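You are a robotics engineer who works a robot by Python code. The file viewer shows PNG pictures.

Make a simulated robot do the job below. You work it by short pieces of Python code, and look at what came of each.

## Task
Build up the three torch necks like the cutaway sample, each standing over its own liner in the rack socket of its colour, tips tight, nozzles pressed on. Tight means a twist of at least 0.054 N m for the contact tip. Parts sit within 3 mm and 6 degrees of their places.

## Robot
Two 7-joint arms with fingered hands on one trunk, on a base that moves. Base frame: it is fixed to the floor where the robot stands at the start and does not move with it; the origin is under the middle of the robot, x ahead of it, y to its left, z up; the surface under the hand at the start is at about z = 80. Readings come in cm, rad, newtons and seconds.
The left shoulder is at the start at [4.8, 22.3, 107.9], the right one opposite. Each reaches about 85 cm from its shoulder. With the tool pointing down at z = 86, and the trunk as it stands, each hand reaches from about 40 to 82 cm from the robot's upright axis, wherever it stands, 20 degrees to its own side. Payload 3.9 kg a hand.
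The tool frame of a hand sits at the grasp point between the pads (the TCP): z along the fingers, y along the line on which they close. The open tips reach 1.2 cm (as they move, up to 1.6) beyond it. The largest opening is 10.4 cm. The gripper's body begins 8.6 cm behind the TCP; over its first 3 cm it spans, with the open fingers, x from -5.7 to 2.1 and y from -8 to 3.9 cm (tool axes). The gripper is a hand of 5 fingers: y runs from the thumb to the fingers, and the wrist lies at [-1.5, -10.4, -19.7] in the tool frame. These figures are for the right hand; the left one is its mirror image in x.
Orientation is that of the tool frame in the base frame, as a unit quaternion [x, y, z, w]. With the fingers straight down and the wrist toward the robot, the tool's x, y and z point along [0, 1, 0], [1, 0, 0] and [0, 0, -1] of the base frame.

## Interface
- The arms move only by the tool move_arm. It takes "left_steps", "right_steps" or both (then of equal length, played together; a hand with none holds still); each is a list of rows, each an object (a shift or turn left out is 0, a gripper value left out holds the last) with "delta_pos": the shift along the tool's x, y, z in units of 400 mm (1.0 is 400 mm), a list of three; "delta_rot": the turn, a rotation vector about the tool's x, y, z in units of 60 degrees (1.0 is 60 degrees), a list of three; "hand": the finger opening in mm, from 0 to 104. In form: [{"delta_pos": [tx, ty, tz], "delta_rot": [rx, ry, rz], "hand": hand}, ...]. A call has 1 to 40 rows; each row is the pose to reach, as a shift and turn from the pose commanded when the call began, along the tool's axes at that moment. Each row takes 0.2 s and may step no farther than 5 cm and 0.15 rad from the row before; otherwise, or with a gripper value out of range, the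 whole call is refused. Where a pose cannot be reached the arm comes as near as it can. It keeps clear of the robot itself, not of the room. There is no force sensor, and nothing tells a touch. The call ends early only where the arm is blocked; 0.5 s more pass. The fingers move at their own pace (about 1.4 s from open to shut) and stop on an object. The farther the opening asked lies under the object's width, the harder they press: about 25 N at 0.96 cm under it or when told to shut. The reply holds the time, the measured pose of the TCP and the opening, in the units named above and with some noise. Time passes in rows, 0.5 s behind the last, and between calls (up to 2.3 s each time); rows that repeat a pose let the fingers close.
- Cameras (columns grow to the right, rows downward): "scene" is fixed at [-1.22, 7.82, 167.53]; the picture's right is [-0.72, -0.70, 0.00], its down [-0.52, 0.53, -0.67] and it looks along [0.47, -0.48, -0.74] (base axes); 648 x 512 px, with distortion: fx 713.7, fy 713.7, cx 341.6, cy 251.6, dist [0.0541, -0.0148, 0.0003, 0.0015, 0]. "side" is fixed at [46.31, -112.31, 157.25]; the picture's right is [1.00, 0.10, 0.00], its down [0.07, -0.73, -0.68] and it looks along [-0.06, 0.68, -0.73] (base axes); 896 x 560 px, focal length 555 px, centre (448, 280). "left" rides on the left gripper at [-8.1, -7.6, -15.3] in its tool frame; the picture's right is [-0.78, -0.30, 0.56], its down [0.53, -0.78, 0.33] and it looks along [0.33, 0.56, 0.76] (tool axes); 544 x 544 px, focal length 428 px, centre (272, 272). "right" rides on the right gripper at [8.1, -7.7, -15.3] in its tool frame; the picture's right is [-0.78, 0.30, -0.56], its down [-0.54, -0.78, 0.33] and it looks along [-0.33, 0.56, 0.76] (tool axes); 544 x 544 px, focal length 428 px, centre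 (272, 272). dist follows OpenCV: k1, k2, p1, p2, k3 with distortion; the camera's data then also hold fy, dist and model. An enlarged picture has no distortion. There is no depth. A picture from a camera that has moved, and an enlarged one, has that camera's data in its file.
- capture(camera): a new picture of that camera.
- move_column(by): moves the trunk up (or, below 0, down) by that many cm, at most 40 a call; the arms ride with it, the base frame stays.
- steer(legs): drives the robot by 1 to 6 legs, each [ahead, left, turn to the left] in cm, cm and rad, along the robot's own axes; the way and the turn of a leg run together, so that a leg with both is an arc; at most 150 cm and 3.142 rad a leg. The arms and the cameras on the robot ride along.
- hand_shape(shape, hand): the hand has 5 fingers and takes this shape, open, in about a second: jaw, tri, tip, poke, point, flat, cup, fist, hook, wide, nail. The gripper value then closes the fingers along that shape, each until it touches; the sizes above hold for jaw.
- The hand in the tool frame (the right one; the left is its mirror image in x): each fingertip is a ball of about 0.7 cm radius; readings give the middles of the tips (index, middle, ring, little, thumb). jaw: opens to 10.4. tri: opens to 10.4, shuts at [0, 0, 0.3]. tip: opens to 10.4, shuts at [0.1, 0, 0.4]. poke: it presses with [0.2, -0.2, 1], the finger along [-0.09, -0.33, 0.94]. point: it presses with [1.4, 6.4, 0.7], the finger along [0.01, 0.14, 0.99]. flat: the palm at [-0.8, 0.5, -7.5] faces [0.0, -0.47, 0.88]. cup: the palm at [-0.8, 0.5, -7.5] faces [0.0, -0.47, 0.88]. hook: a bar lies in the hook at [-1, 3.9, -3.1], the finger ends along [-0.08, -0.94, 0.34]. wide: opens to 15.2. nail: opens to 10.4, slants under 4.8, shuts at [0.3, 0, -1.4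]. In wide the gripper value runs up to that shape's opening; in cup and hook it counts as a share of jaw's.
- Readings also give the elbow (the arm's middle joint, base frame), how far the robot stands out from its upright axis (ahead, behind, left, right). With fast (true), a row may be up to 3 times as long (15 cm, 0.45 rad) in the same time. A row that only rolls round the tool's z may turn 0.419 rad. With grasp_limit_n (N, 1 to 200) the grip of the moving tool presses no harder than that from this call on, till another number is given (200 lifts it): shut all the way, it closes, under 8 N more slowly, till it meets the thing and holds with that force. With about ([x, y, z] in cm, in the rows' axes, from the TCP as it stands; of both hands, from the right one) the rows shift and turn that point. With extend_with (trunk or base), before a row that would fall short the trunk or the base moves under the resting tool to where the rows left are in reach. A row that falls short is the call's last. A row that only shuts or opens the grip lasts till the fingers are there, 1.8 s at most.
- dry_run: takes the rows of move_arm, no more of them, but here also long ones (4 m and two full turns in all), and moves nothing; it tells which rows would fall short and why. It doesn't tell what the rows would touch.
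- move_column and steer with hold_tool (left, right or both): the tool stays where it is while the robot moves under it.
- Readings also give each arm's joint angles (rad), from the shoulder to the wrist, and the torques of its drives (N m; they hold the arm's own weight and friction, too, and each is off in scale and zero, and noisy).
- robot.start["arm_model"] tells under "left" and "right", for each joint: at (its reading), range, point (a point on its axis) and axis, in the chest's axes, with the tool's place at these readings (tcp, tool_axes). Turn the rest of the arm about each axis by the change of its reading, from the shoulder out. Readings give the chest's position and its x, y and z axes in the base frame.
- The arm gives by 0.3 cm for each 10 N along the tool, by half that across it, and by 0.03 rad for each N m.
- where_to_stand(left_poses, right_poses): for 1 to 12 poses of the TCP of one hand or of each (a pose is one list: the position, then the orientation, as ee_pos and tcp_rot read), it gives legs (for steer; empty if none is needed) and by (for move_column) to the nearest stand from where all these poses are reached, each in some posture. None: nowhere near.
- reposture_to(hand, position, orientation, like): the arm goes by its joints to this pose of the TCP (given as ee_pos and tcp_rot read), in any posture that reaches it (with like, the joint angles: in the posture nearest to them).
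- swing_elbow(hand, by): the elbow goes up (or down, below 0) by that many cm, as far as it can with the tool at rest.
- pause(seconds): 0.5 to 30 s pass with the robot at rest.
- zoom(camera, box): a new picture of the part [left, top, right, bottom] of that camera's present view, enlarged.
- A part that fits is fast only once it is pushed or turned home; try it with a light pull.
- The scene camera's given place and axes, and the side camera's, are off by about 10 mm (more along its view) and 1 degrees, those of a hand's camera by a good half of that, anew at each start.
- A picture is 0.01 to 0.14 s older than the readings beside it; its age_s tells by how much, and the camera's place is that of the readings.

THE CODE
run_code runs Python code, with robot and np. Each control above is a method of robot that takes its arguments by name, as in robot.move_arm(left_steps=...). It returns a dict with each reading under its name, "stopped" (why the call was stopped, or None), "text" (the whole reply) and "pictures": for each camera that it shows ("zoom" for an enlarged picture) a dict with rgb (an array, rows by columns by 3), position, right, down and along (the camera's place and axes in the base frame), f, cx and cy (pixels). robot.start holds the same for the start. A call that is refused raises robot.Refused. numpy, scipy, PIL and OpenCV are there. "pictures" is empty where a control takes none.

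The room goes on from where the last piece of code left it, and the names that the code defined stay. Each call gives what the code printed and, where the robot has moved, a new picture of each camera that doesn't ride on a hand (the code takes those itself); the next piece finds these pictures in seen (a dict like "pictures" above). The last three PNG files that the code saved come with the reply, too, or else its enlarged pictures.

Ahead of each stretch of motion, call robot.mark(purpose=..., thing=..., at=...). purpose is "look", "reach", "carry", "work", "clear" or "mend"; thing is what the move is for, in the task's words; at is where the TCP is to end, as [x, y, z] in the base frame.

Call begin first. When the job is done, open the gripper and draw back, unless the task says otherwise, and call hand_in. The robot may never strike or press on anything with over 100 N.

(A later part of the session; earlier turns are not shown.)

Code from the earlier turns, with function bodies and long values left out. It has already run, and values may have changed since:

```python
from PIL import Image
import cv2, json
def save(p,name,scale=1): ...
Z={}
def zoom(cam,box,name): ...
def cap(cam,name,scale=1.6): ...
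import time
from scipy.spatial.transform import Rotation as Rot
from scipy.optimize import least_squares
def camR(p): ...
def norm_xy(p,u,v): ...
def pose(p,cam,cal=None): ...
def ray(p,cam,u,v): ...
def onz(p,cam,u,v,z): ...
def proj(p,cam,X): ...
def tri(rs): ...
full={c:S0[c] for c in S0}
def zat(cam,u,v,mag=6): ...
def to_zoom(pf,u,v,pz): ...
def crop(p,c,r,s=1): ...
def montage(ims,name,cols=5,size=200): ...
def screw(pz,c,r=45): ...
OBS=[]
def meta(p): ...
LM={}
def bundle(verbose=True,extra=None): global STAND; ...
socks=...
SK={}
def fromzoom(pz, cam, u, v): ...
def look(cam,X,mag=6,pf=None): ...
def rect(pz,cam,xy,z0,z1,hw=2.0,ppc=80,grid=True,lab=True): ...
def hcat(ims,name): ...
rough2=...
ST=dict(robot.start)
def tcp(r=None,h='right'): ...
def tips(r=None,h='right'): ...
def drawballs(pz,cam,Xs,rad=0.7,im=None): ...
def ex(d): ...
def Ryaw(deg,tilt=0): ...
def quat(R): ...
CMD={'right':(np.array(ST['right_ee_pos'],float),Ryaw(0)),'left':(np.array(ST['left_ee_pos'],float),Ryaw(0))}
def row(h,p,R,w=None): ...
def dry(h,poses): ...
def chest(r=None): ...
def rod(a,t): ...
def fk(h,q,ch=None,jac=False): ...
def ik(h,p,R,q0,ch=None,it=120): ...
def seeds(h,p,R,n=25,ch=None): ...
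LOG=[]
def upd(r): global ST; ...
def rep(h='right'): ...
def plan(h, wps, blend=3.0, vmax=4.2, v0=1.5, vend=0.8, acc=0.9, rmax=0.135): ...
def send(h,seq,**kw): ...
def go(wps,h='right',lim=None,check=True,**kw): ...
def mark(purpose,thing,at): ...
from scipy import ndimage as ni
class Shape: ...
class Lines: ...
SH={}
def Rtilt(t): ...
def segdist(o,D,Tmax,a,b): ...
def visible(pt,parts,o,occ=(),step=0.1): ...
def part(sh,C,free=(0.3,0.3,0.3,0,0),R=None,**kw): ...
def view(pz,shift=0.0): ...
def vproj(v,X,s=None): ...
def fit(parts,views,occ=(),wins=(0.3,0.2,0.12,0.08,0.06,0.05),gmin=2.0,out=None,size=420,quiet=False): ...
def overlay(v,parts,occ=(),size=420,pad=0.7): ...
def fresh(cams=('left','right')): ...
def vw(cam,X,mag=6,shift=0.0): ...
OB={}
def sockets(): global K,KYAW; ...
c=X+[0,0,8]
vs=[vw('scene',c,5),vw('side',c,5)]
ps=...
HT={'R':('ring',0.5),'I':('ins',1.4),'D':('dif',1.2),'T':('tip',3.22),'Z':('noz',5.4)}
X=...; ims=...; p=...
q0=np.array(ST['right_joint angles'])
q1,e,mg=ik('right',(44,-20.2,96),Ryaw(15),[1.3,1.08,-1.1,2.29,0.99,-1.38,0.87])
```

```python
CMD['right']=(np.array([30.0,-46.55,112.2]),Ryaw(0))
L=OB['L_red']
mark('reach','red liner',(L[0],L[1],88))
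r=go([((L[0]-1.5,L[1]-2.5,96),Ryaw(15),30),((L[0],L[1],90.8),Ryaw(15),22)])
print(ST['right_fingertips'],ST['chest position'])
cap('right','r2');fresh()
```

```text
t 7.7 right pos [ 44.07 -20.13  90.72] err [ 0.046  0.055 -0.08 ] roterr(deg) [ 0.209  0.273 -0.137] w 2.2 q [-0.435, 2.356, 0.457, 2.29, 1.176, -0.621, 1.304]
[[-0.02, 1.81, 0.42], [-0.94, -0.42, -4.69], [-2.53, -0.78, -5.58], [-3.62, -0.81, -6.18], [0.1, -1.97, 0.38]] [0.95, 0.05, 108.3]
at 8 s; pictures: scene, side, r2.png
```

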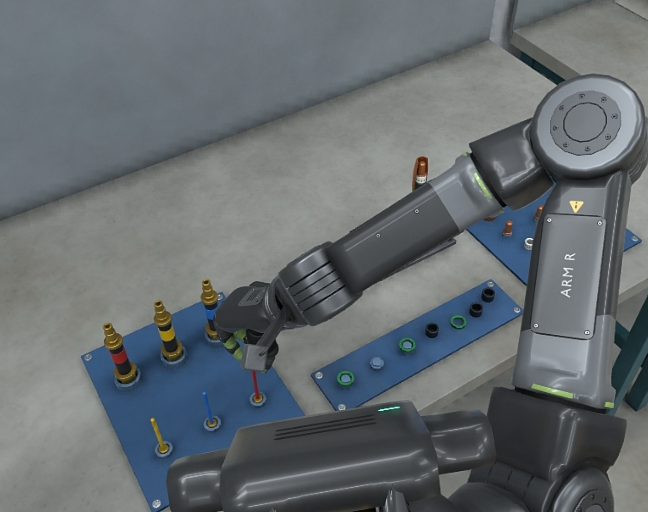

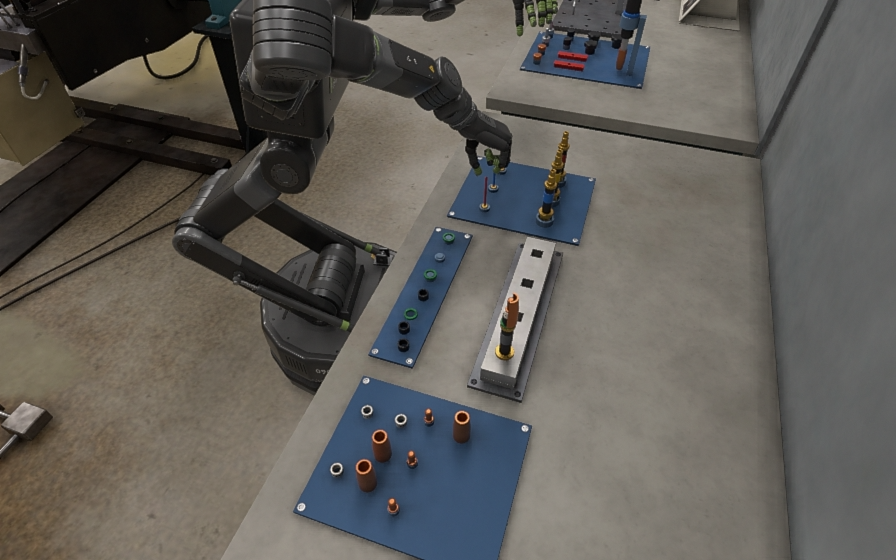

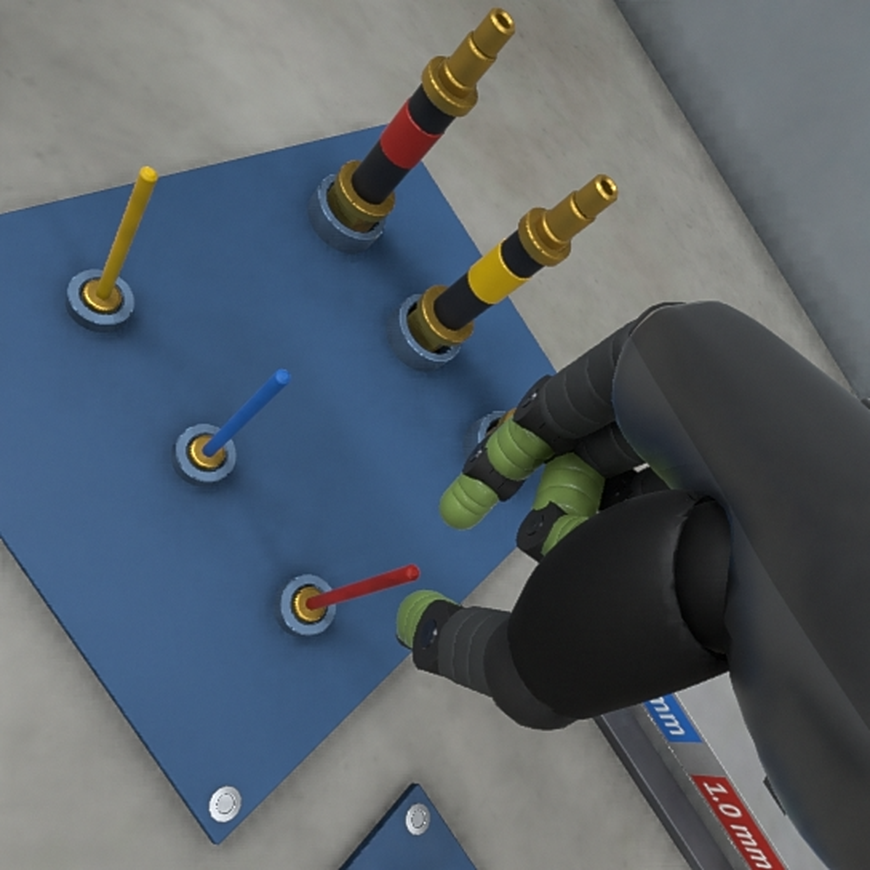

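```python
OBS[:]=[o for o in OBS if not (o[0].startswith('P_') and o[1]!='left')]
OBS[:]=[o for o in OBS if not o[0].startswith('P_')]
KIND={'N':'neck','L':'liner','R':'ring','I':'ins','D':'dif','T':'tip','Z':'noz','s':'neck'}
REF={'neck':(3,10),'liner':(1,8),'ring':(0.4,),'ins':(1.0,),'dif':(0.9,),'tip':(1.5,),'noz':(4,)}
ZR={'liner':(0.8,9),'tip':(0.85,4)}
for k in ['blue','yellow','red']:
    OB['N_'+k][2]=80.765
def addsyn(name,cam,pm,X,w,s=np.zeros(3)):
    o,R=pose(pm,cam); q=(X-o-s)@R; OBS.append([name,cam,pm,q[:2]/q[2],w])
for k,C in OB.items():
    for i,h in enumerate(REF[KIND[k[0]]]):
        n='O_%s_%d'%(k,i); LM[n]=C+[0,0,h]
        for c in ['scene','side']: addsyn(n,c,meta(full[c]),LM[n],0.7)
NST=[0]
def addstand(objs=(),screws=(),sock=(),cam='right',name='m.png',sh=0.5):
    NST[0]+=1; ims=[]
    for k in objs:
        kind=KIND[k[0]]; hs=REF[kind]; C=OB[k]; c=C+[0,0,np.mean(hs)]
        o,_=pose(full[cam],cam); size={'neck':13,'liner':9,'noz':7}.get(kind,4)
        mag=float(np.clip(544/(428.5*size/np.linalg.norm(c-o))*0.9,1.5,6))
        v=vw(cam,c,mag); p=part(kind,C,(sh,sh,sh*0.3,0.01*(len(hs)>1),0.01*(len(hs)>1)),name=k)
        if kind in ZR: p['zr']=ZR[kind]
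        if k=='samp': p['zr']=(0,9.5)
        fit([p],[v],out=ims,size=300,wins=(0.4,0.25,0.15,0.08,0.05),quiet=True); pm=meta(v['p']);pm['stand']=NST[0]
        for i,h in enumerate(hs): addsyn('O_%s_%d'%(k,i),cam,pm,p['C']+p['R'][:,2]*h,0.8)
    for k in screws:
        pz=look(cam,LM[k],3); cz=proj(pz,cam,LM[k]); b=screw(pz,cz,60); im=pz['rgb'].copy()
        if b is not None:
            cv2.drawMarker(im,tuple(int(round(t)) for t in b[1]),(255,0,0),cv2.MARKER_CROSS,8,1); pm=meta(pz);pm['stand']=NST[0]
            OBS.append([k,cam,pm,norm_xy(pz,*b[1]),1.0])
        ims.append(crop({'rgb':im},cz,60))
    for k in sock:
        v=vw(cam,K[k],5); p=sockpart(k,(sh,sh,sh*0.3)); fit([p],[v],out=ims,size=300,wins=(0.4,0.25,0.15,0.08,0.05),quiet=True); pm=meta(v['p']);pm['stand']=NST[0]
        for n in ['nl','fl','fr','nr']: addsyn('K_%s_%s'%(k,n),cam,pm,LM['K_%s_%s'%(k,n)]+p['C']-K[k],0.5)
    montage(ims,name,4,300)
def sockpart(k,free=(0,0,0)):
    c=[LM['K_%s_%s'%(k,n)]-K[k] for n in ['nl','fl','fr','nr']]
    return part(Lines([(c[i],c[(i+1)%4]) for i in range(4)]),K[k],free,name='K_'+k)
def rebundle():
    import io,contextlib
    f=io.StringIO()
    with contextlib.redirect_stdout(f): bundle(extra=ex)
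    for l in f.getvalue().splitlines():
        if l.split()[0] in('scene','side','right','rms'): print(l[:700])
    print('stands',{k[1]:(v[:3].round(2).tolist(),np.degrees(v[3:]).round(2).tolist()) for k,v in STAND.items() if k[0]=='right'})
    for k in OB:
        hs=REF[KIND[k[0]]]
        if 'O_%s_0'%k in LM: OB[k]=np.mean([LM['O_%s_%d'%(k,i)]-[0,0,h] for i,h in enumerate(hs)],0)
    sockets()
LM['A_nr']=LM['A_nl']+LM['A_fr']-LM['A_fl']
pz=look('side',LM['A_nr']); b=screw(pz,proj(pz,'side',LM['A_nr'])); OBS.append(['A_nr','side',meta(pz),norm_xy(pz,*b[1]),1.0]); print(b)
addstand(['L_red','L_blue','L_yellow','N_red','N_yellow'],['A_nr','S_fl'])
POSN=0.05;ROTN=0.002
t0=time.time();rebundle();print(time.time()-t0)
print(OB['L_red'])
T=tips(); pz=look('right',tcp()[0],3); Image.fromarray(drawballs(pz,'right',T[[0,4]])).save('m2.png')
pz=look('side',tcp()[0],6); Image.fromarray(drawballs(pz,'side',T[[0,4]])).save('m3.png')
```

```text
(np.float64(0.5476411525890166), array([447.902, 278.039]), 457)
scene [ 0.154  0.031 -1.518] [ 0.631 -0.849 -0.505] sd [0.145 0.122 0.163] [0.071 0.093 0.086]
side [-0.187 -0.046  0.326] [ 0.184 -0.441 -0.528] sd [0.216 0.11  0.196] [0.041 0.107 0.093]
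right [-0.258 -0.119 -0.469] [-0.523 -0.04  -0.504] sd [0.074 0.074 0.072] [0.133 0.121 0.125]
rms 0.00927732525077002 [('F_right_0', 'scene', 0, 0.049), ('F_right_4', 'scene', 0, 0.047), ('F_right_4', 'right', 0, 0.055), ('F_left_4', 'scene', 0, 0.043), ('F_left_4', 'side', 0, 0.043)]
stands {0: ([0.01, 0.02, 0.02], [0.06, 0.12, 0.05]), 1: ([-0.01, -0.02, -0.02], [-0.07, -0.09, -0.04])}
{'blue': array([ 54.735, -36.353,  84.4  ]), 'red': array([ 53.004, -44.141,  84.402]), 'yellow': array([ 51.271, -51.92 ,  84.4  ])} -12.545088925745473
4.601919651031494
[ 44.027 -20.208  80.808]
at 8 s; pictures: m.png, m2.png, m3.png
```

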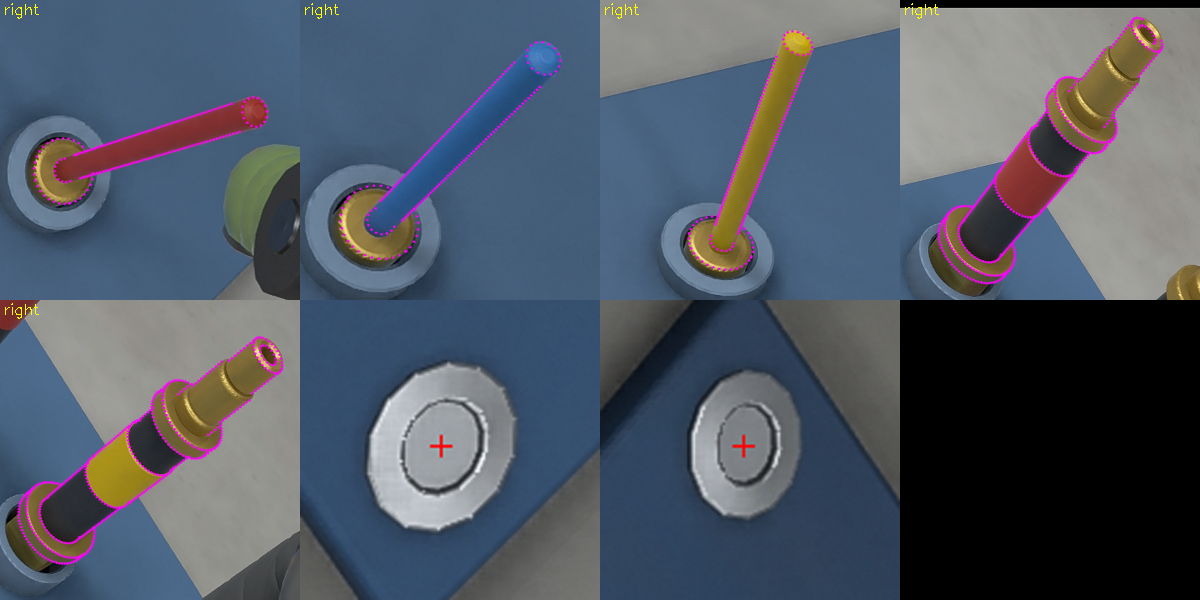

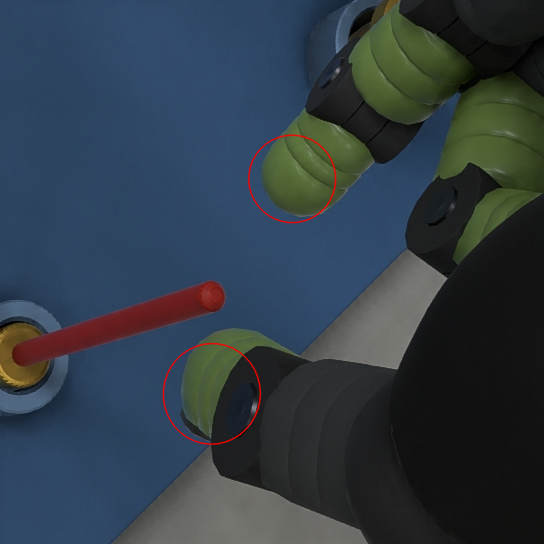

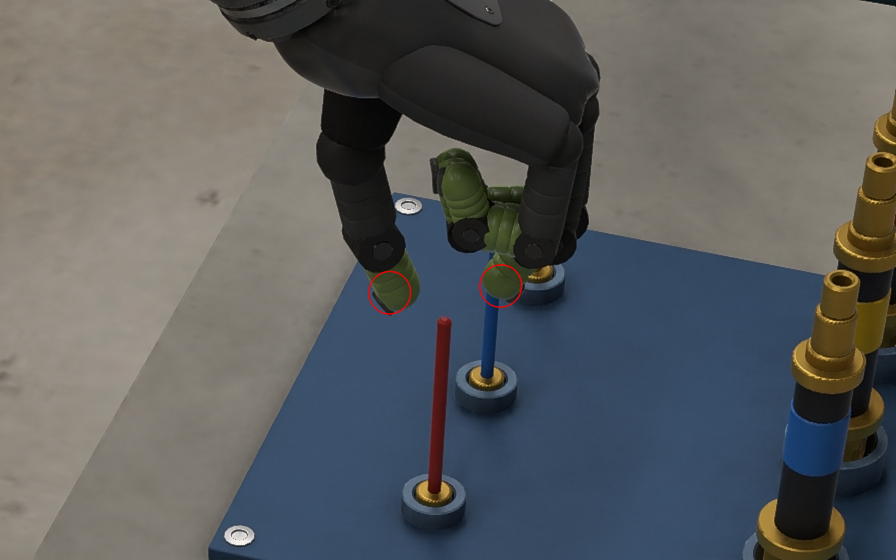

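```python
def at(Pw,R,off=(0.06,-0.03,0)):
    # TCP position that puts the tool point 'off' on the world point Pw
    return np.array(Pw,float)-R@np.array(off)
def grip(w,lim=None,h='right',n=1):
    p,R=CMD[h]; return send(h,[(p,R,w)]*n,**({'grasp_limit_n':lim} if lim else {}))
L=OB['L_red']; R15=Ryaw(15)
go([(at((L[0],L[1],88.2),R15),R15,14)],v0=1.0,vend=0.6)
grip(0,10)
print(ST['right_fingertips']);fresh()
def fing():
    T=tips(); p,R=tcp()
    return [(T[0],T[0]+R@np.array([0,1.6,-3]),0.85),(T[4],T[4]+R@np.array([0,-1.4,-3]),1.0)]
def intool(p):
    t,R=tcp(); a=R.T@p['R'][:,2]; c=R.T@(p['C']-t); s=(0.4-c[2])/a[2]
    print('in tool: base',c,'axis',a,'at z=.4',c+a*s)
ims=[]; c=L+[0,0,4.5]
p=part('liner',L,(0.2,0.2,0.1,0.05,0.05),zr=(0.8,9),name='liner')
fit([p],[vw('right',c,3,0.1),vw('side',c),vw('scene',c)],fing(),out=ims); intool(p); montage(ims,'m.png',3,420)
save(look('right',tcp()[0],5),'m2.png')
```

```text
t 8.8 right pos [ 43.85 -20.14  88.26] err [-0.221  0.118  0.06 ] roterr(deg) [ 0.049  0.252 -0.046] w 1.45 q [-0.527, 2.334, 0.473, 2.3, 1.03, -0.641, 1.396]
t 10.4 right pos [ 43.86 -20.14  88.25] err [-0.211  0.118  0.05 ] roterr(deg) [ 0.049  0.252 -0.046] w 0.36 q [-0.527, 2.334, 0.473, 2.3, 1.03, -0.641, 1.396]
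[[0.17, 0.59, 0.29], [-0.89, -0.31, -5.23], [-2.49, -0.74, -6.05], [-3.67, -0.78, -6.57], [-0.01, -0.74, 0.2]]
liner C [ 43.972 -20.23   80.829] lean(deg) [0.03 0.41] yaw -0.0 sd [0.009 0.009 0.014 0.002 0.003]
    [('right', 0, 118, 127), ('side', 0, 135, 161), ('scene', 0, 105, 128)] {'right': [-0.01, -0.13, 0.01]}
in tool: base [-0.13   0.115  7.421] axis [ 0.009 -0.002 -1.   ] at z=.4 [-0.069  0.104  0.4  ]
at 10 s; pictures: scene, side, m.png, m2.png
```

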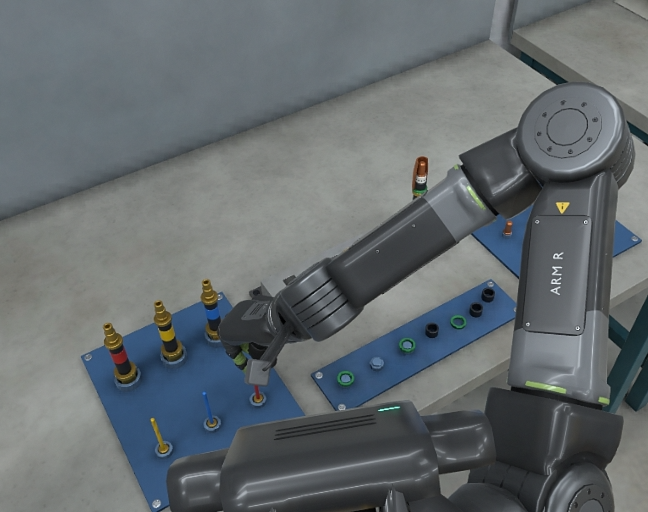

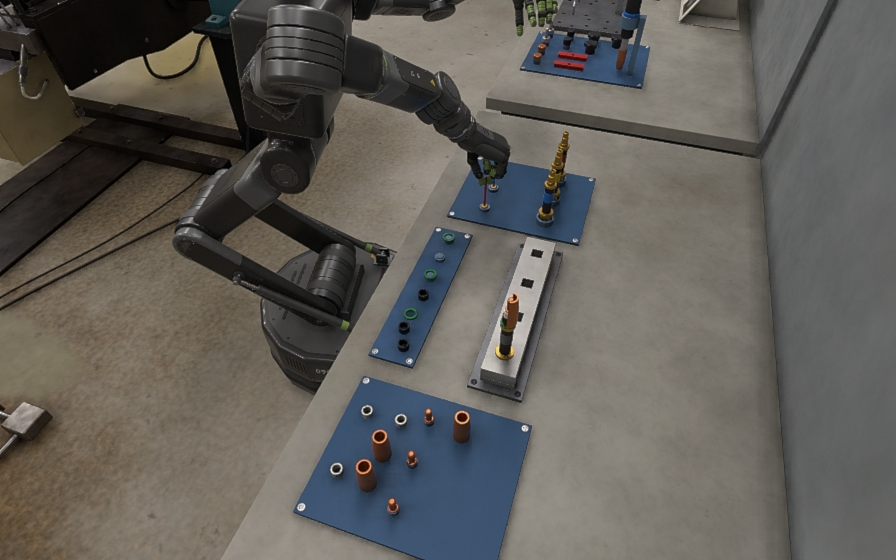

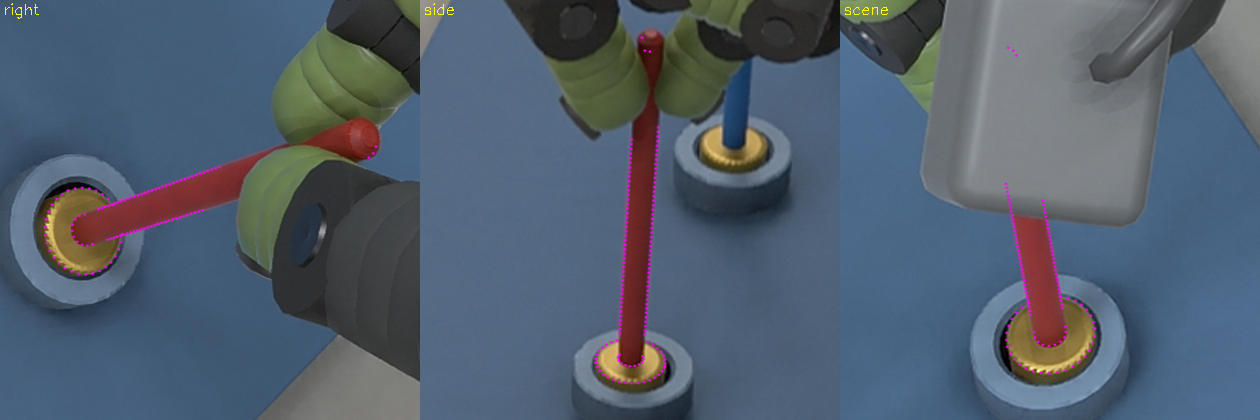

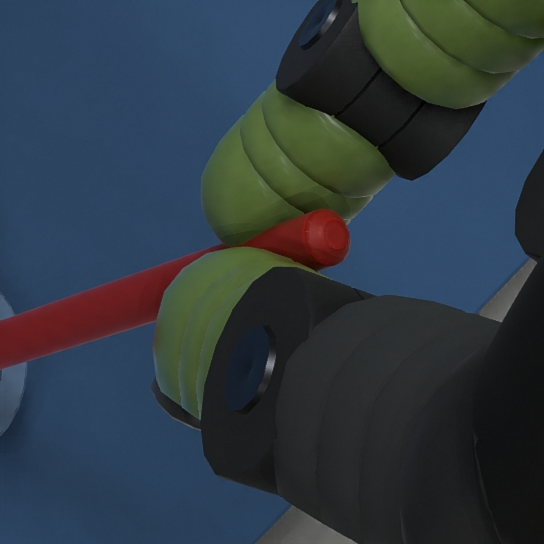

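```python
def held_from(p):
    c,R=CMD['right']; return (R.T@(p['C']-c),R.T@p['R'])
def held_now(H):
    c,R=CMD['right']; return c+R@H[0],R@H[1]
H=held_from(p)
c0=CMD['right'][0]; k=K['red']
tg=np.array([k[0],k[1],84.9])-R15@H[0]
mark('carry','red liner',tg-[0,0,3.8])
go([(c0+[0,0,6],R15),(tg+[0,0,2.5],R15),(tg,R15)],blend=2.5,v0=1.0,vend=0.5)
fresh(); C,Rr=held_now(H); c=C+[0,0,3]
ims=[]
p=part('liner',C,(0.4,0.4,0.3,0.08,0.08),R=Rr,name='liner')
fit([p,sockpart('red')],[vw('right',c,3,0.1),vw('side',c),vw('scene',c),vw('left',c,5,0.4)],fing(),out=ims,wins=(0.5,0.3,0.2,0.12,0.08,0.05)); intool(p); montage(ims,'m.png',2,560)
print('off',p['C']-k)
```

```text
t 13.8 right pos [ 53.09 -43.98  92.31] err [-0.014  0.189  0.039] roterr(deg) [-0.021  0.161 -0.046] w 0.36 q [-0.473, 1.957, 0.443, 1.614, 1.932, -0.726, -0.08]
liner C [ 52.562 -44.019  85.051] lean(deg) [2.99 0.82] yaw -0.0 sd [0.005 0.006 0.009 0.002 0.002]
    [('right', 0, 148, 166), ('right', 1, 78, 78), ('side', 0, 167, 197), ('side', 1, 65, 66), ('scene', 0, 158, 184), ('scene', 1, 65, 65), ('left', 0, 70, 197), ('left', 1, 26, 74)] {'right': [-0.17, -0.01, 0.05], 'left': [-0.28, 0.12, -0.25]}
in tool: base [ 0.096 -0.5    7.261] axis [ 0.001  0.051 -0.999] at z=.4 [ 0.101 -0.147  0.4  ]
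off [-0.442  0.122  0.649]
at 14 s; pictures: scene, side, m.png
```

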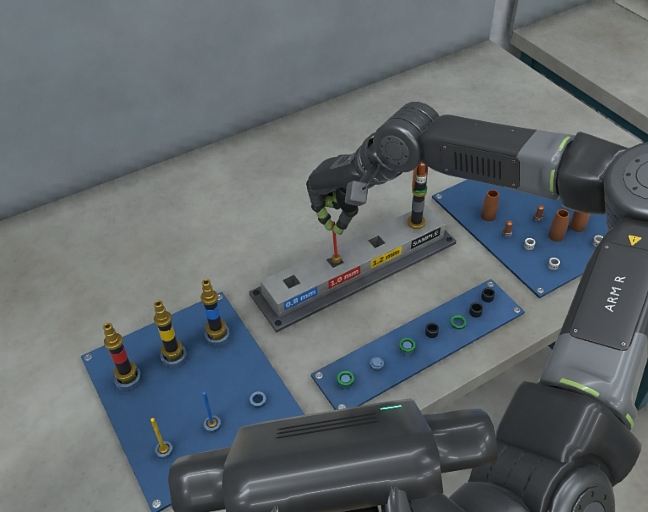

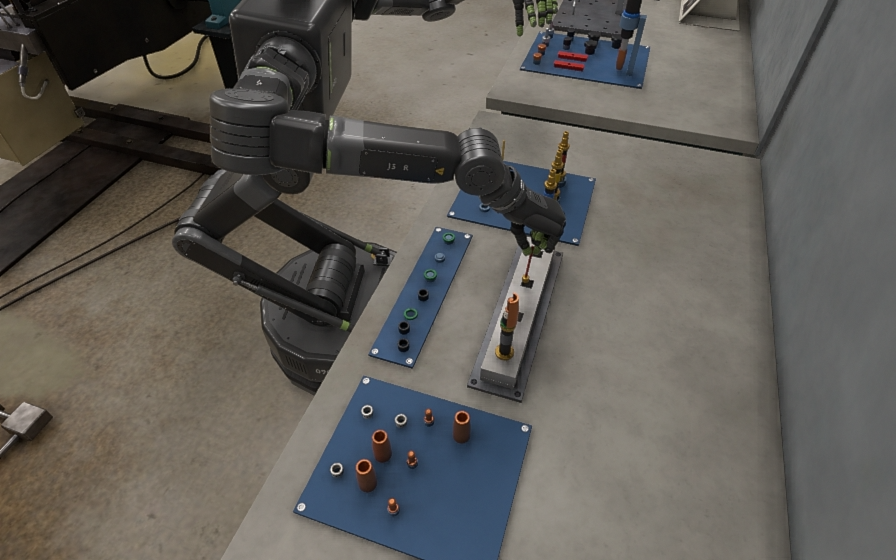

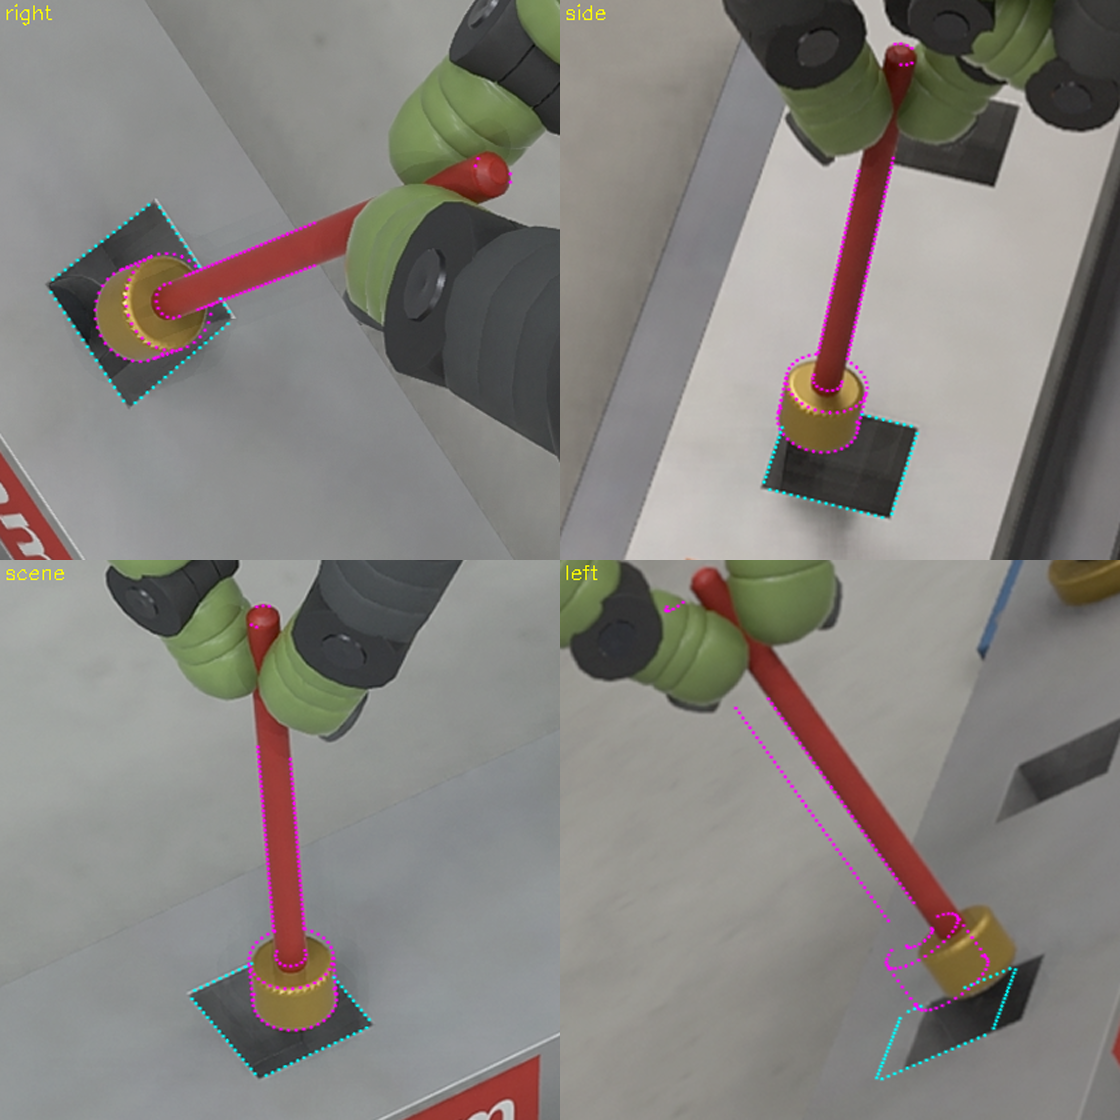

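```python
SH['liner']=Shape([(0,0,0,0),(0.6,0,0,0),(0.65,0.05,1,1),(0.65,0.87,1,0),(0.58,0.94,0,0),(0.235,0.94,1,1),(0.235,8.15,1,0),(0.13,8.25,0,0),(0,8.25,0,0)])
# register the parked left camera
def regleft():
    X=OB['samp']+[0,0,5]
    v=vw('left',(X+K['red'])/2,3,1.0); 
    ps=[part('neck',OB['samp'],(0,0,0),zr=(0,9.5)),sockpart('yellow'),sockpart('blue')]; ims=[]
    fit(ps,[v],out=ims,wins=(1.0,0.7,0.5,0.3,0.15,0.08),size=600); return ims,v['s']
ims,s=regleft(); montage(ims,'m2.png',1,600)
def aligned(p,Ct,yaw=0.0,gain=1.0):
    c,R=CMD['right']; a=p['R'][:,2]; ax=np.cross(a,[0,0,1.]); dR=rod([0,0,1],np.radians(yaw))@Rot.from_rotvec(ax*gain).as_matrix()
    return np.array(Ct,float)+dR@(c-p['C']),dR@R
tg,Rt=aligned(p,[k[0],k[1],82.45])
go([(tg+[0,0,1.9],Rt),(tg,Rt)],blend=0.5,v0=0.7,vend=0.5,acc=0.3)
fresh(); C=np.array([k[0],k[1],82.45]); c=C+[0,0,4]
ims=[]
p=part('liner',C,(0.3,0.3,0.2,0.04,0.04),name='liner',zr=(2.2,9))
fit([p,sockpart('red')],[vw('right',c,3,0.1),vw('side',c),vw('scene',c)],fing(),out=ims); intool(p); montage(ims,'m.png',3,420)
print('off',p['C']-k)
```

```text
[('left', 0, 209, 413), ('left', 1, 50, 83), ('left', 2, 25, 83)] {'left': [0.41, -1.6, -0.96]}
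t 15.1 right pos [ 53.22 -44.29  89.79] err [0.052 0.105 0.104] roterr(deg) [0.041 0.162 0.047] w 0.36 q [-0.508, 1.908, 0.426, 1.642, 1.887, -0.621, -0.086]
liner C [ 53.017 -44.236  82.489] lean(deg) [0.24 0.3 ] yaw -0.0 sd [0.021 0.025 0.036 0.005 0.006]
    [('right', 0, 62, 63), ('right', 1, 77, 78), ('side', 0, 84, 90), ('side', 1, 77, 78), ('scene', 0, 78, 79), ('scene', 1, 77, 78)] {'right': [-0.15, -0.0, 0.05]}
in tool: base [ 0.092 -0.558  7.282] axis [ 0.006  0.057 -0.998] at z=.4 [ 0.131 -0.166  0.4  ]
off [ 0.013 -0.095 -1.912]
at 15 s; pictures: scene, side, m2.png, m.png
```

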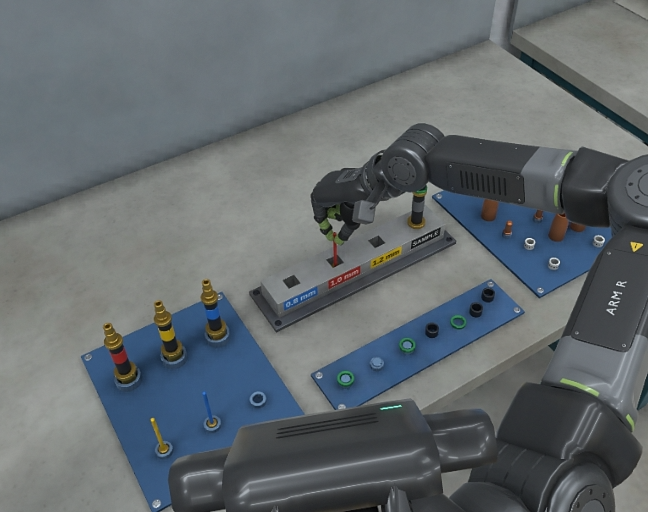

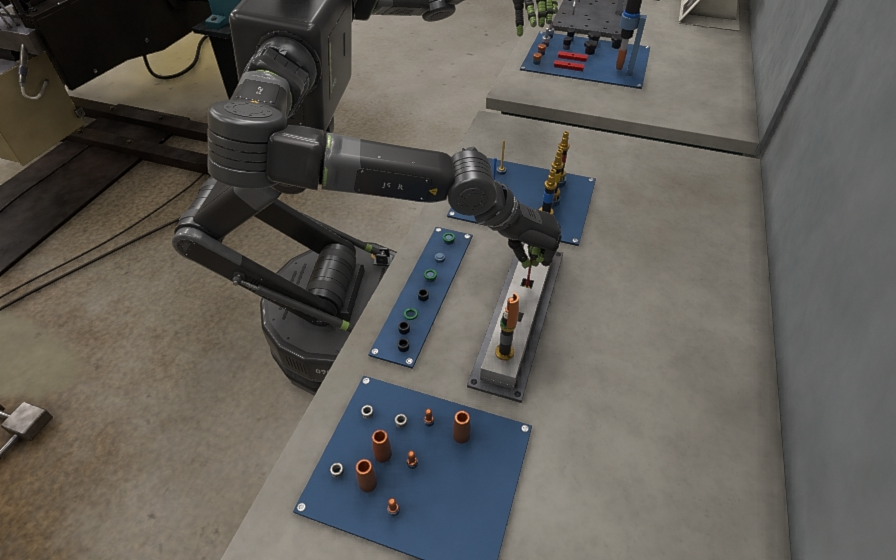

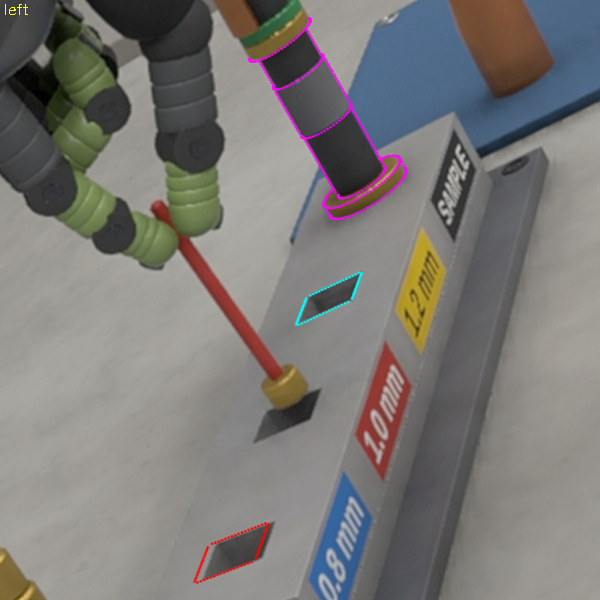

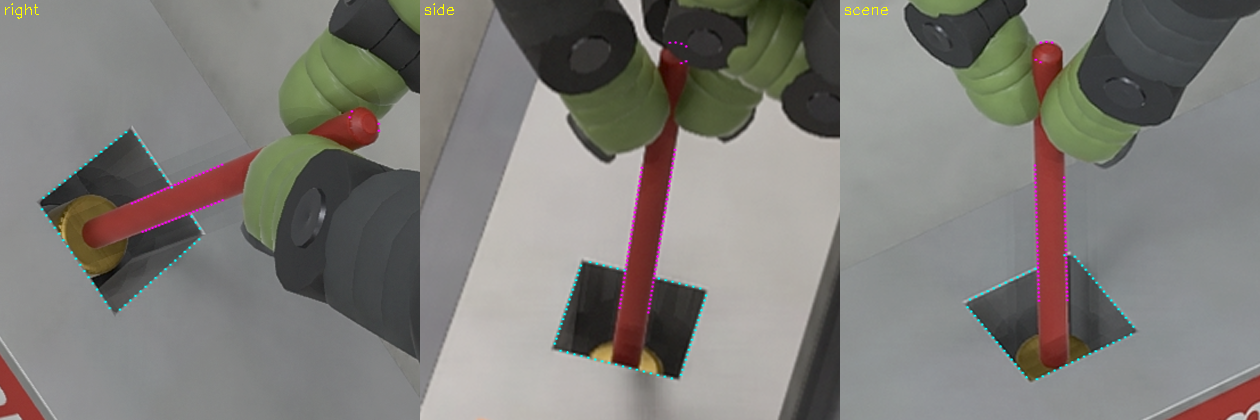

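```python
tg,Rt=aligned(p,[k[0],k[1],81.15],gain=0)
go([(tg+[0,0,1.1],Rt),(tg,Rt)],blend=0.1,v0=0.3,vend=0.3,acc=0.15)
fresh(); C=np.array([k[0],k[1],81.15]); c=C+[0,0,5]
ims=[]
p=part('liner',C,(0.3,0.3,0.4,0.04,0.04),name='liner',zr=(3.3,9))
fit([p,sockpart('red')],[vw('right',c,3,0.1),vw('side',c),vw('scene',c)],fing()[1:],out=ims); intool(p); montage(ims,'m.png',3,420)
print('off',p['C']-k)
```

```text
t 16.2 right pos [ 53.12 -44.09  88.41] err [-0.036  0.211  0.063] roterr(deg) [0.041 0.162 0.047] w 0.37 q [-0.538, 1.909, 0.419, 1.649, 1.874, -0.583, -0.077]
liner C [ 52.938 -44.066  81.112] lean(deg) [0.57 0.28] yaw -0.0 sd [0.032 0.031 0.032 0.006 0.006]
    [('right', 0, 42, 42), ('right', 1, 68, 68), ('side', 0, 60, 73), ('side', 1, 79, 79), ('scene', 0, 59, 59), ('scene', 1, 76, 78)] {'right': [-0.11, 0.06, 0.07]}
in tool: base [ 0.058 -0.546  7.28 ] axis [ 0.004  0.062 -0.998] at z=.4 [ 0.084 -0.115  0.4  ]
off [-0.067  0.076 -3.289]
at 16 s; pictures: scene, side, m.png
```

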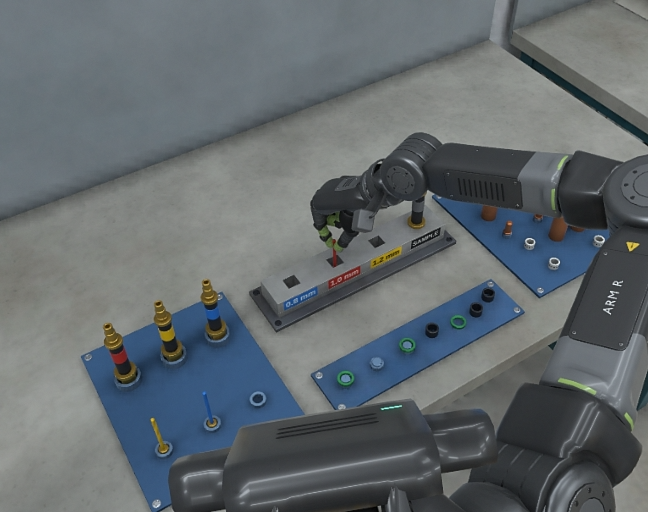

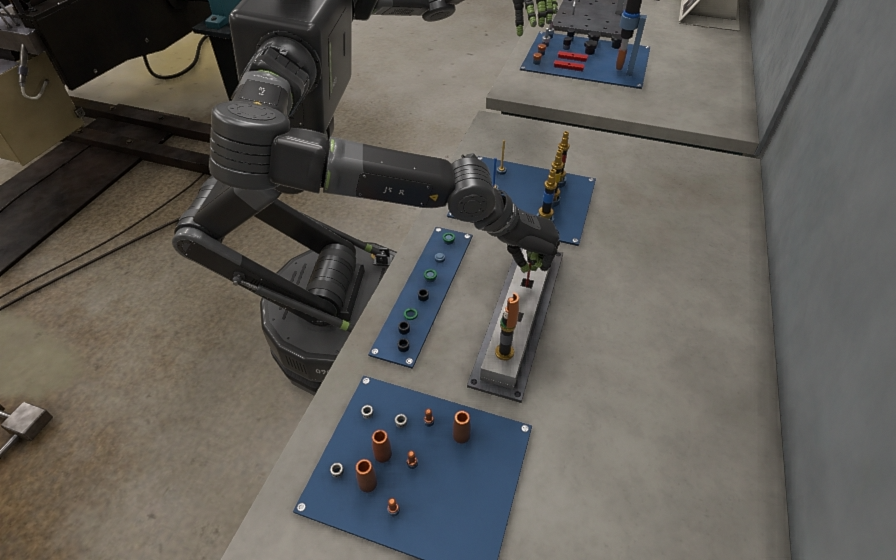

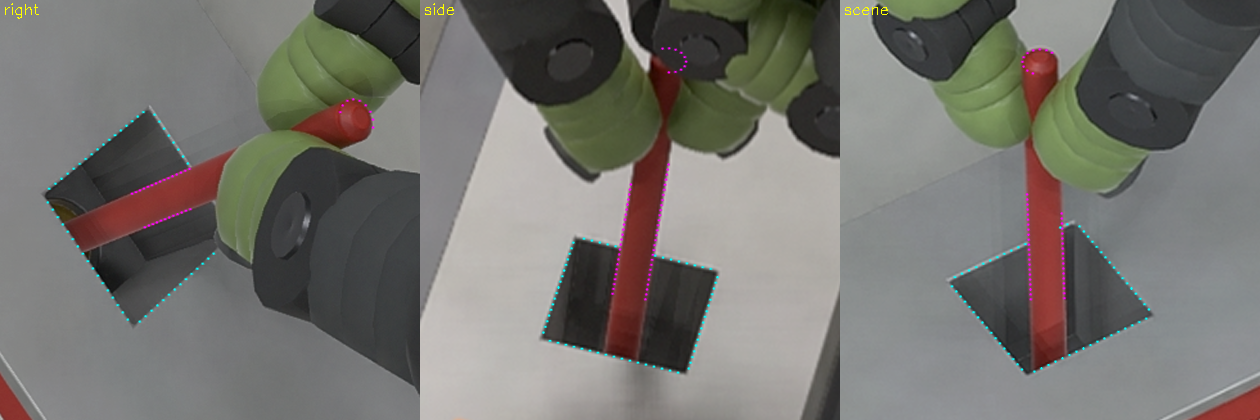

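```python
RL=CMD['right'][1].copy()
def release(w,lift,thing,nxt=None):
    c,R=CMD['right']; mark('clear',thing,c+[0,0,lift]); grip(w)
c0=CMD['right'][0].copy()
release(16,3,'red liner')
L=OB['L_blue']; off=(0.08,-0.1,0.3)
tg=at((L[0],L[1],87.9),RL,off)
mark('reach','blue liner',tg)
go([(c0+[0,0,6],RL,18),(tg+[0,0,6],RL,18),(tg,RL,14)],blend=3,v0=1.0,vend=0.5)
fresh(); ims=[]
p=part('liner',L,(0,0,0),zr=(0.8,9)); c=L+[0,0,4.5]; v=vw('right',c,3,0.2)
fit([p],[v],fing(),out=ims); p['C']=p['C']-v['s']; intool(p)
C=np.array([k[0],k[1],81.1]); c=C+[0,0,5]
p=part('liner',C,(0.1,0.1,0.4,0.04,0.04),name='red liner',zr=(3.3,9))
fit([p,sockpart('red')],[vw('side',c),vw('scene',c)],out=ims); montage(ims,'m.png',3,420); print(p['C']-k)
```

```text
t 17.8 right pos [ 53.12 -44.11  88.4 ] err [-0.036  0.191  0.053] roterr(deg) [0.041 0.162 0.047] w 1.74 q [-0.539, 1.909, 0.419, 1.649, 1.874, -0.583, -0.077]
t 21.6 right pos [ 45.64 -13.36  88.41] err [-0.014  0.081  0.205] roterr(deg) [0.041 0.162 0.047] w 1.47 q [-0.801, 2.41, 0.817, 2.271, 0.942, -0.859, 1.539]
    [('right', 0, 171, 178)] {'right': [0.01, -0.08, -0.06]}
in tool: base [ 0.06  -0.468  7.532] axis [ 0.002  0.052 -0.999] at z=.4 [ 0.072 -0.099  0.4  ]
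red liner C [ 52.972 -44.166  81.141] lean(deg) [-0.04  0.43] yaw 0.0 sd [0.021 0.047 0.018 0.003 0.007]
    [('side', 0, 116, 118), ('side', 1, 78, 78), ('scene', 0, 35, 118), ('scene', 1, 9, 78)] {}
[-0.033 -0.025 -3.261]
at 22 s; pictures: scene, side, m.png
```

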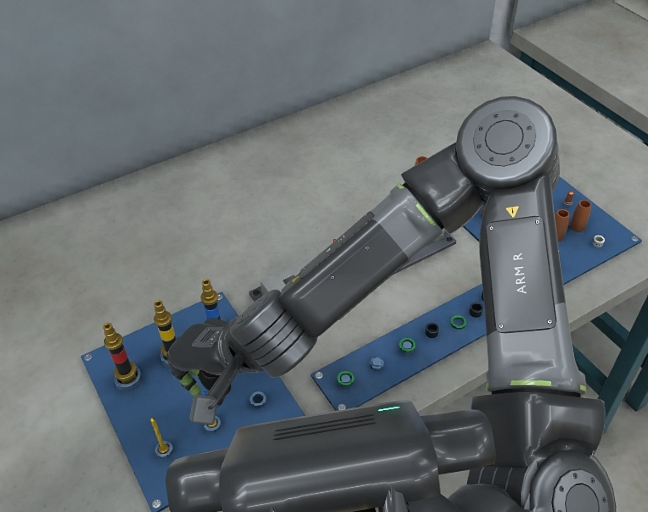

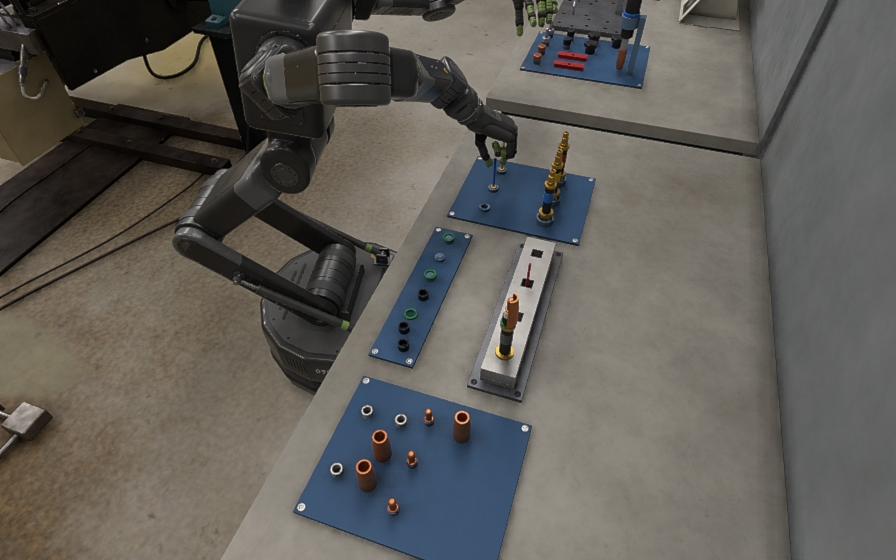

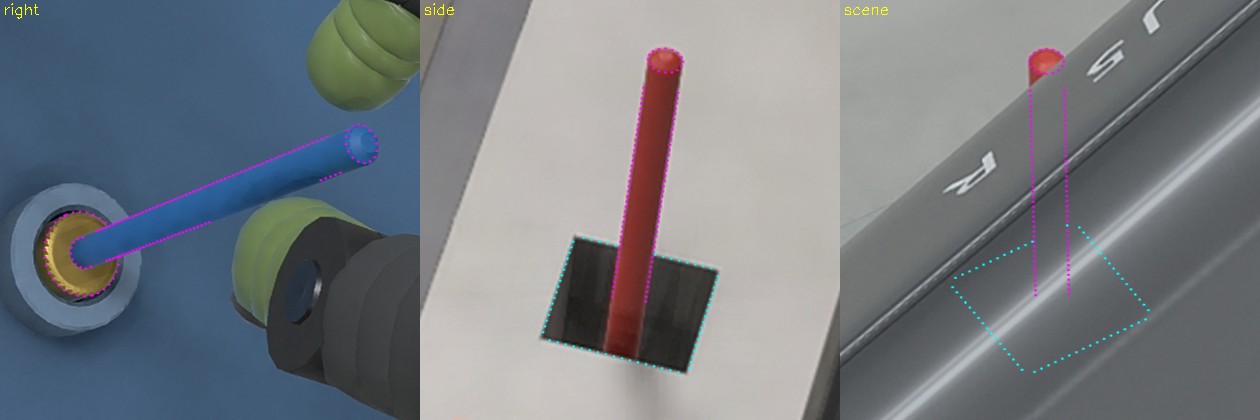

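```python
def liner_carry(col):
    L=OB['L_'+col]; grip(0,10); c0,R=CMD['right']; c0=c0.copy()
    H=(R.T@(L-c0),R.T); k=K[col]
    tg=np.array([k[0],k[1],84.8])-R@H[0]
    mark('carry',col+' liner',tg-[0,0,3.7])
    up=LIFT[col]
    go([(c0+[0,0,up],R),(tg+[0,0,up-4],R),(tg,R)],blend=3,v0=1.0,vend=0.5)
    fresh(); C,Rr=held_now(H); c=C+[0,0,3]; ims=[]
    p=part('liner',C,(0.4,0.4,0.3,0.08,0.08),R=Rr,name='liner')
    fit([p,sockpart(col)],[vw('right',c,3,0.1),vw('side',c),vw('scene',c)],fing(),out=ims,wins=(0.5,0.3,0.2,0.12,0.08,0.05)); intool(p); montage(ims,'m.png',3,420)
    print('off',p['C']-k); return p
LIFT={'blue':7,'yellow':11.5}
p=liner_carry('blue')
```

```text
t 22.8 right pos [ 45.64 -13.44  88.28] err [-0.014  0.001  0.075] roterr(deg) [-0.05   0.232  0.045] w 0.2 q [-0.801, 2.41, 0.815, 2.269, 0.941, -0.857, 1.539]
t 26.4 right pos [ 54.81 -36.29  92.27] err [-0.027  0.119  0.072] roterr(deg) [0.041 0.162 0.047] w 0.1 q [-0.642, 2.0, 0.665, 1.754, 1.663, -0.684, 0.279]
liner C [ 54.369 -36.527  84.846] lean(deg) [ 2.94 -3.33] yaw 0.1 sd [0.014 0.024 0.029 0.007 0.021]
    [('right', 0, 27, 170), ('right', 1, 70, 70), ('side', 0, 41, 211), ('side', 1, 71, 71), ('scene', 0, 12, 180), ('scene', 1, 64, 64)] {'right': [-0.12, 0.06, 0.05]}
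in tool: base [-0.127 -0.87   7.389] axis [-0.068  0.086 -0.994] at z=.4 [-0.603 -0.267  0.4  ]
off [-0.366 -0.173  0.446]
at 26 s; pictures: scene, side, m.png
```

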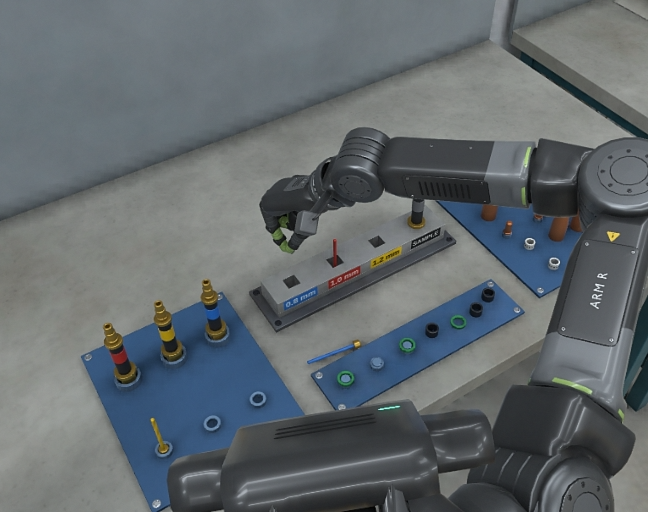

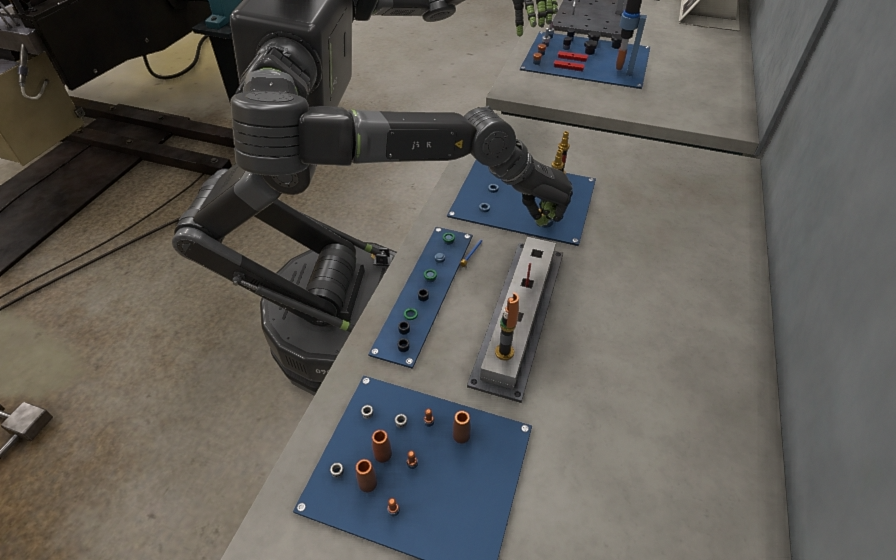

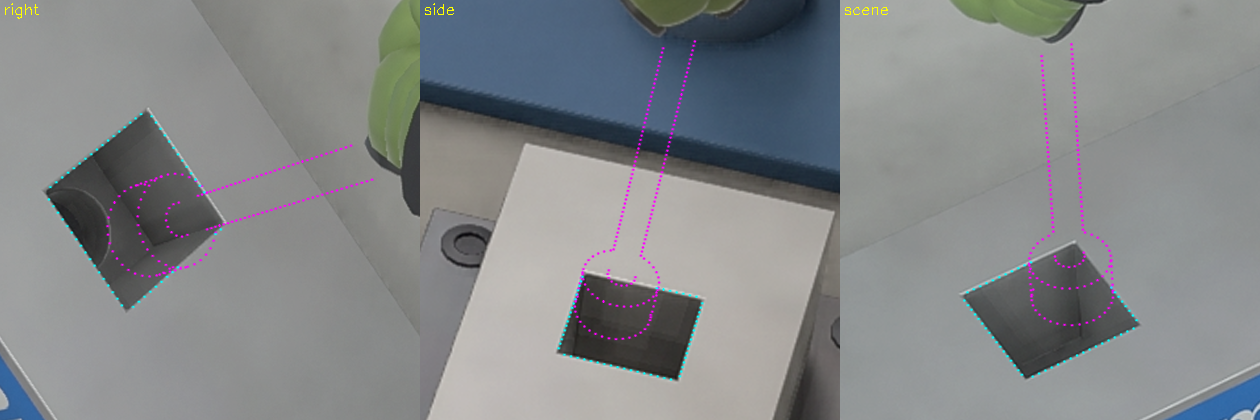

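```python
pa=zoom('scene',[295,320,385,385],'s_fall'); pb=zoom('side',[425,225,515,285],'d_fall')
print(LOG[-2]['right_fingertips'],LOG[-1]['right_fingertips'])
cap('right','r3')
```

```text
s_fall (513, 648, 3) {'position': array([ -1.22,   7.82, 167.53]), 'right': array([-0.716, -0.698,  0.   ]), 'down': array([-0.517,  0.53 , -0.672]), 'along': array([ 0.469, -0.481, -0.741]), 'f': 5143.7, 'cx': 335.8, 'cy': -469.3, 'age_s': 0.042}
d_fall (560, 896, 3) {'position': array([  46.31, -112.31,  157.25]), 'right': array([0.995, 0.095, 0.   ]), 'down': array([ 0.07 , -0.731, -0.679]), 'along': array([-0.065,  0.676, -0.734]), 'f': 5176.2, 'cx': 242.7, 'cy': 513.3, 'age_s': 0.04}
[[0.14, 0.74, 0.43], [-0.86, -0.41, -5.04], [-2.42, -0.64, -5.8], [-3.65, -0.67, -6.46], [0.01, -0.68, 0.24]] [[0.16, 0.28, 0.33], [-0.87, -0.17, -5.78], [-2.49, -0.35, -6.63], [-3.71, -0.56, -7.09], [-0.04, -0.41, 0.08]]
at 26 s; pictures: s_fall.png, d_fall.png, r3.png
```

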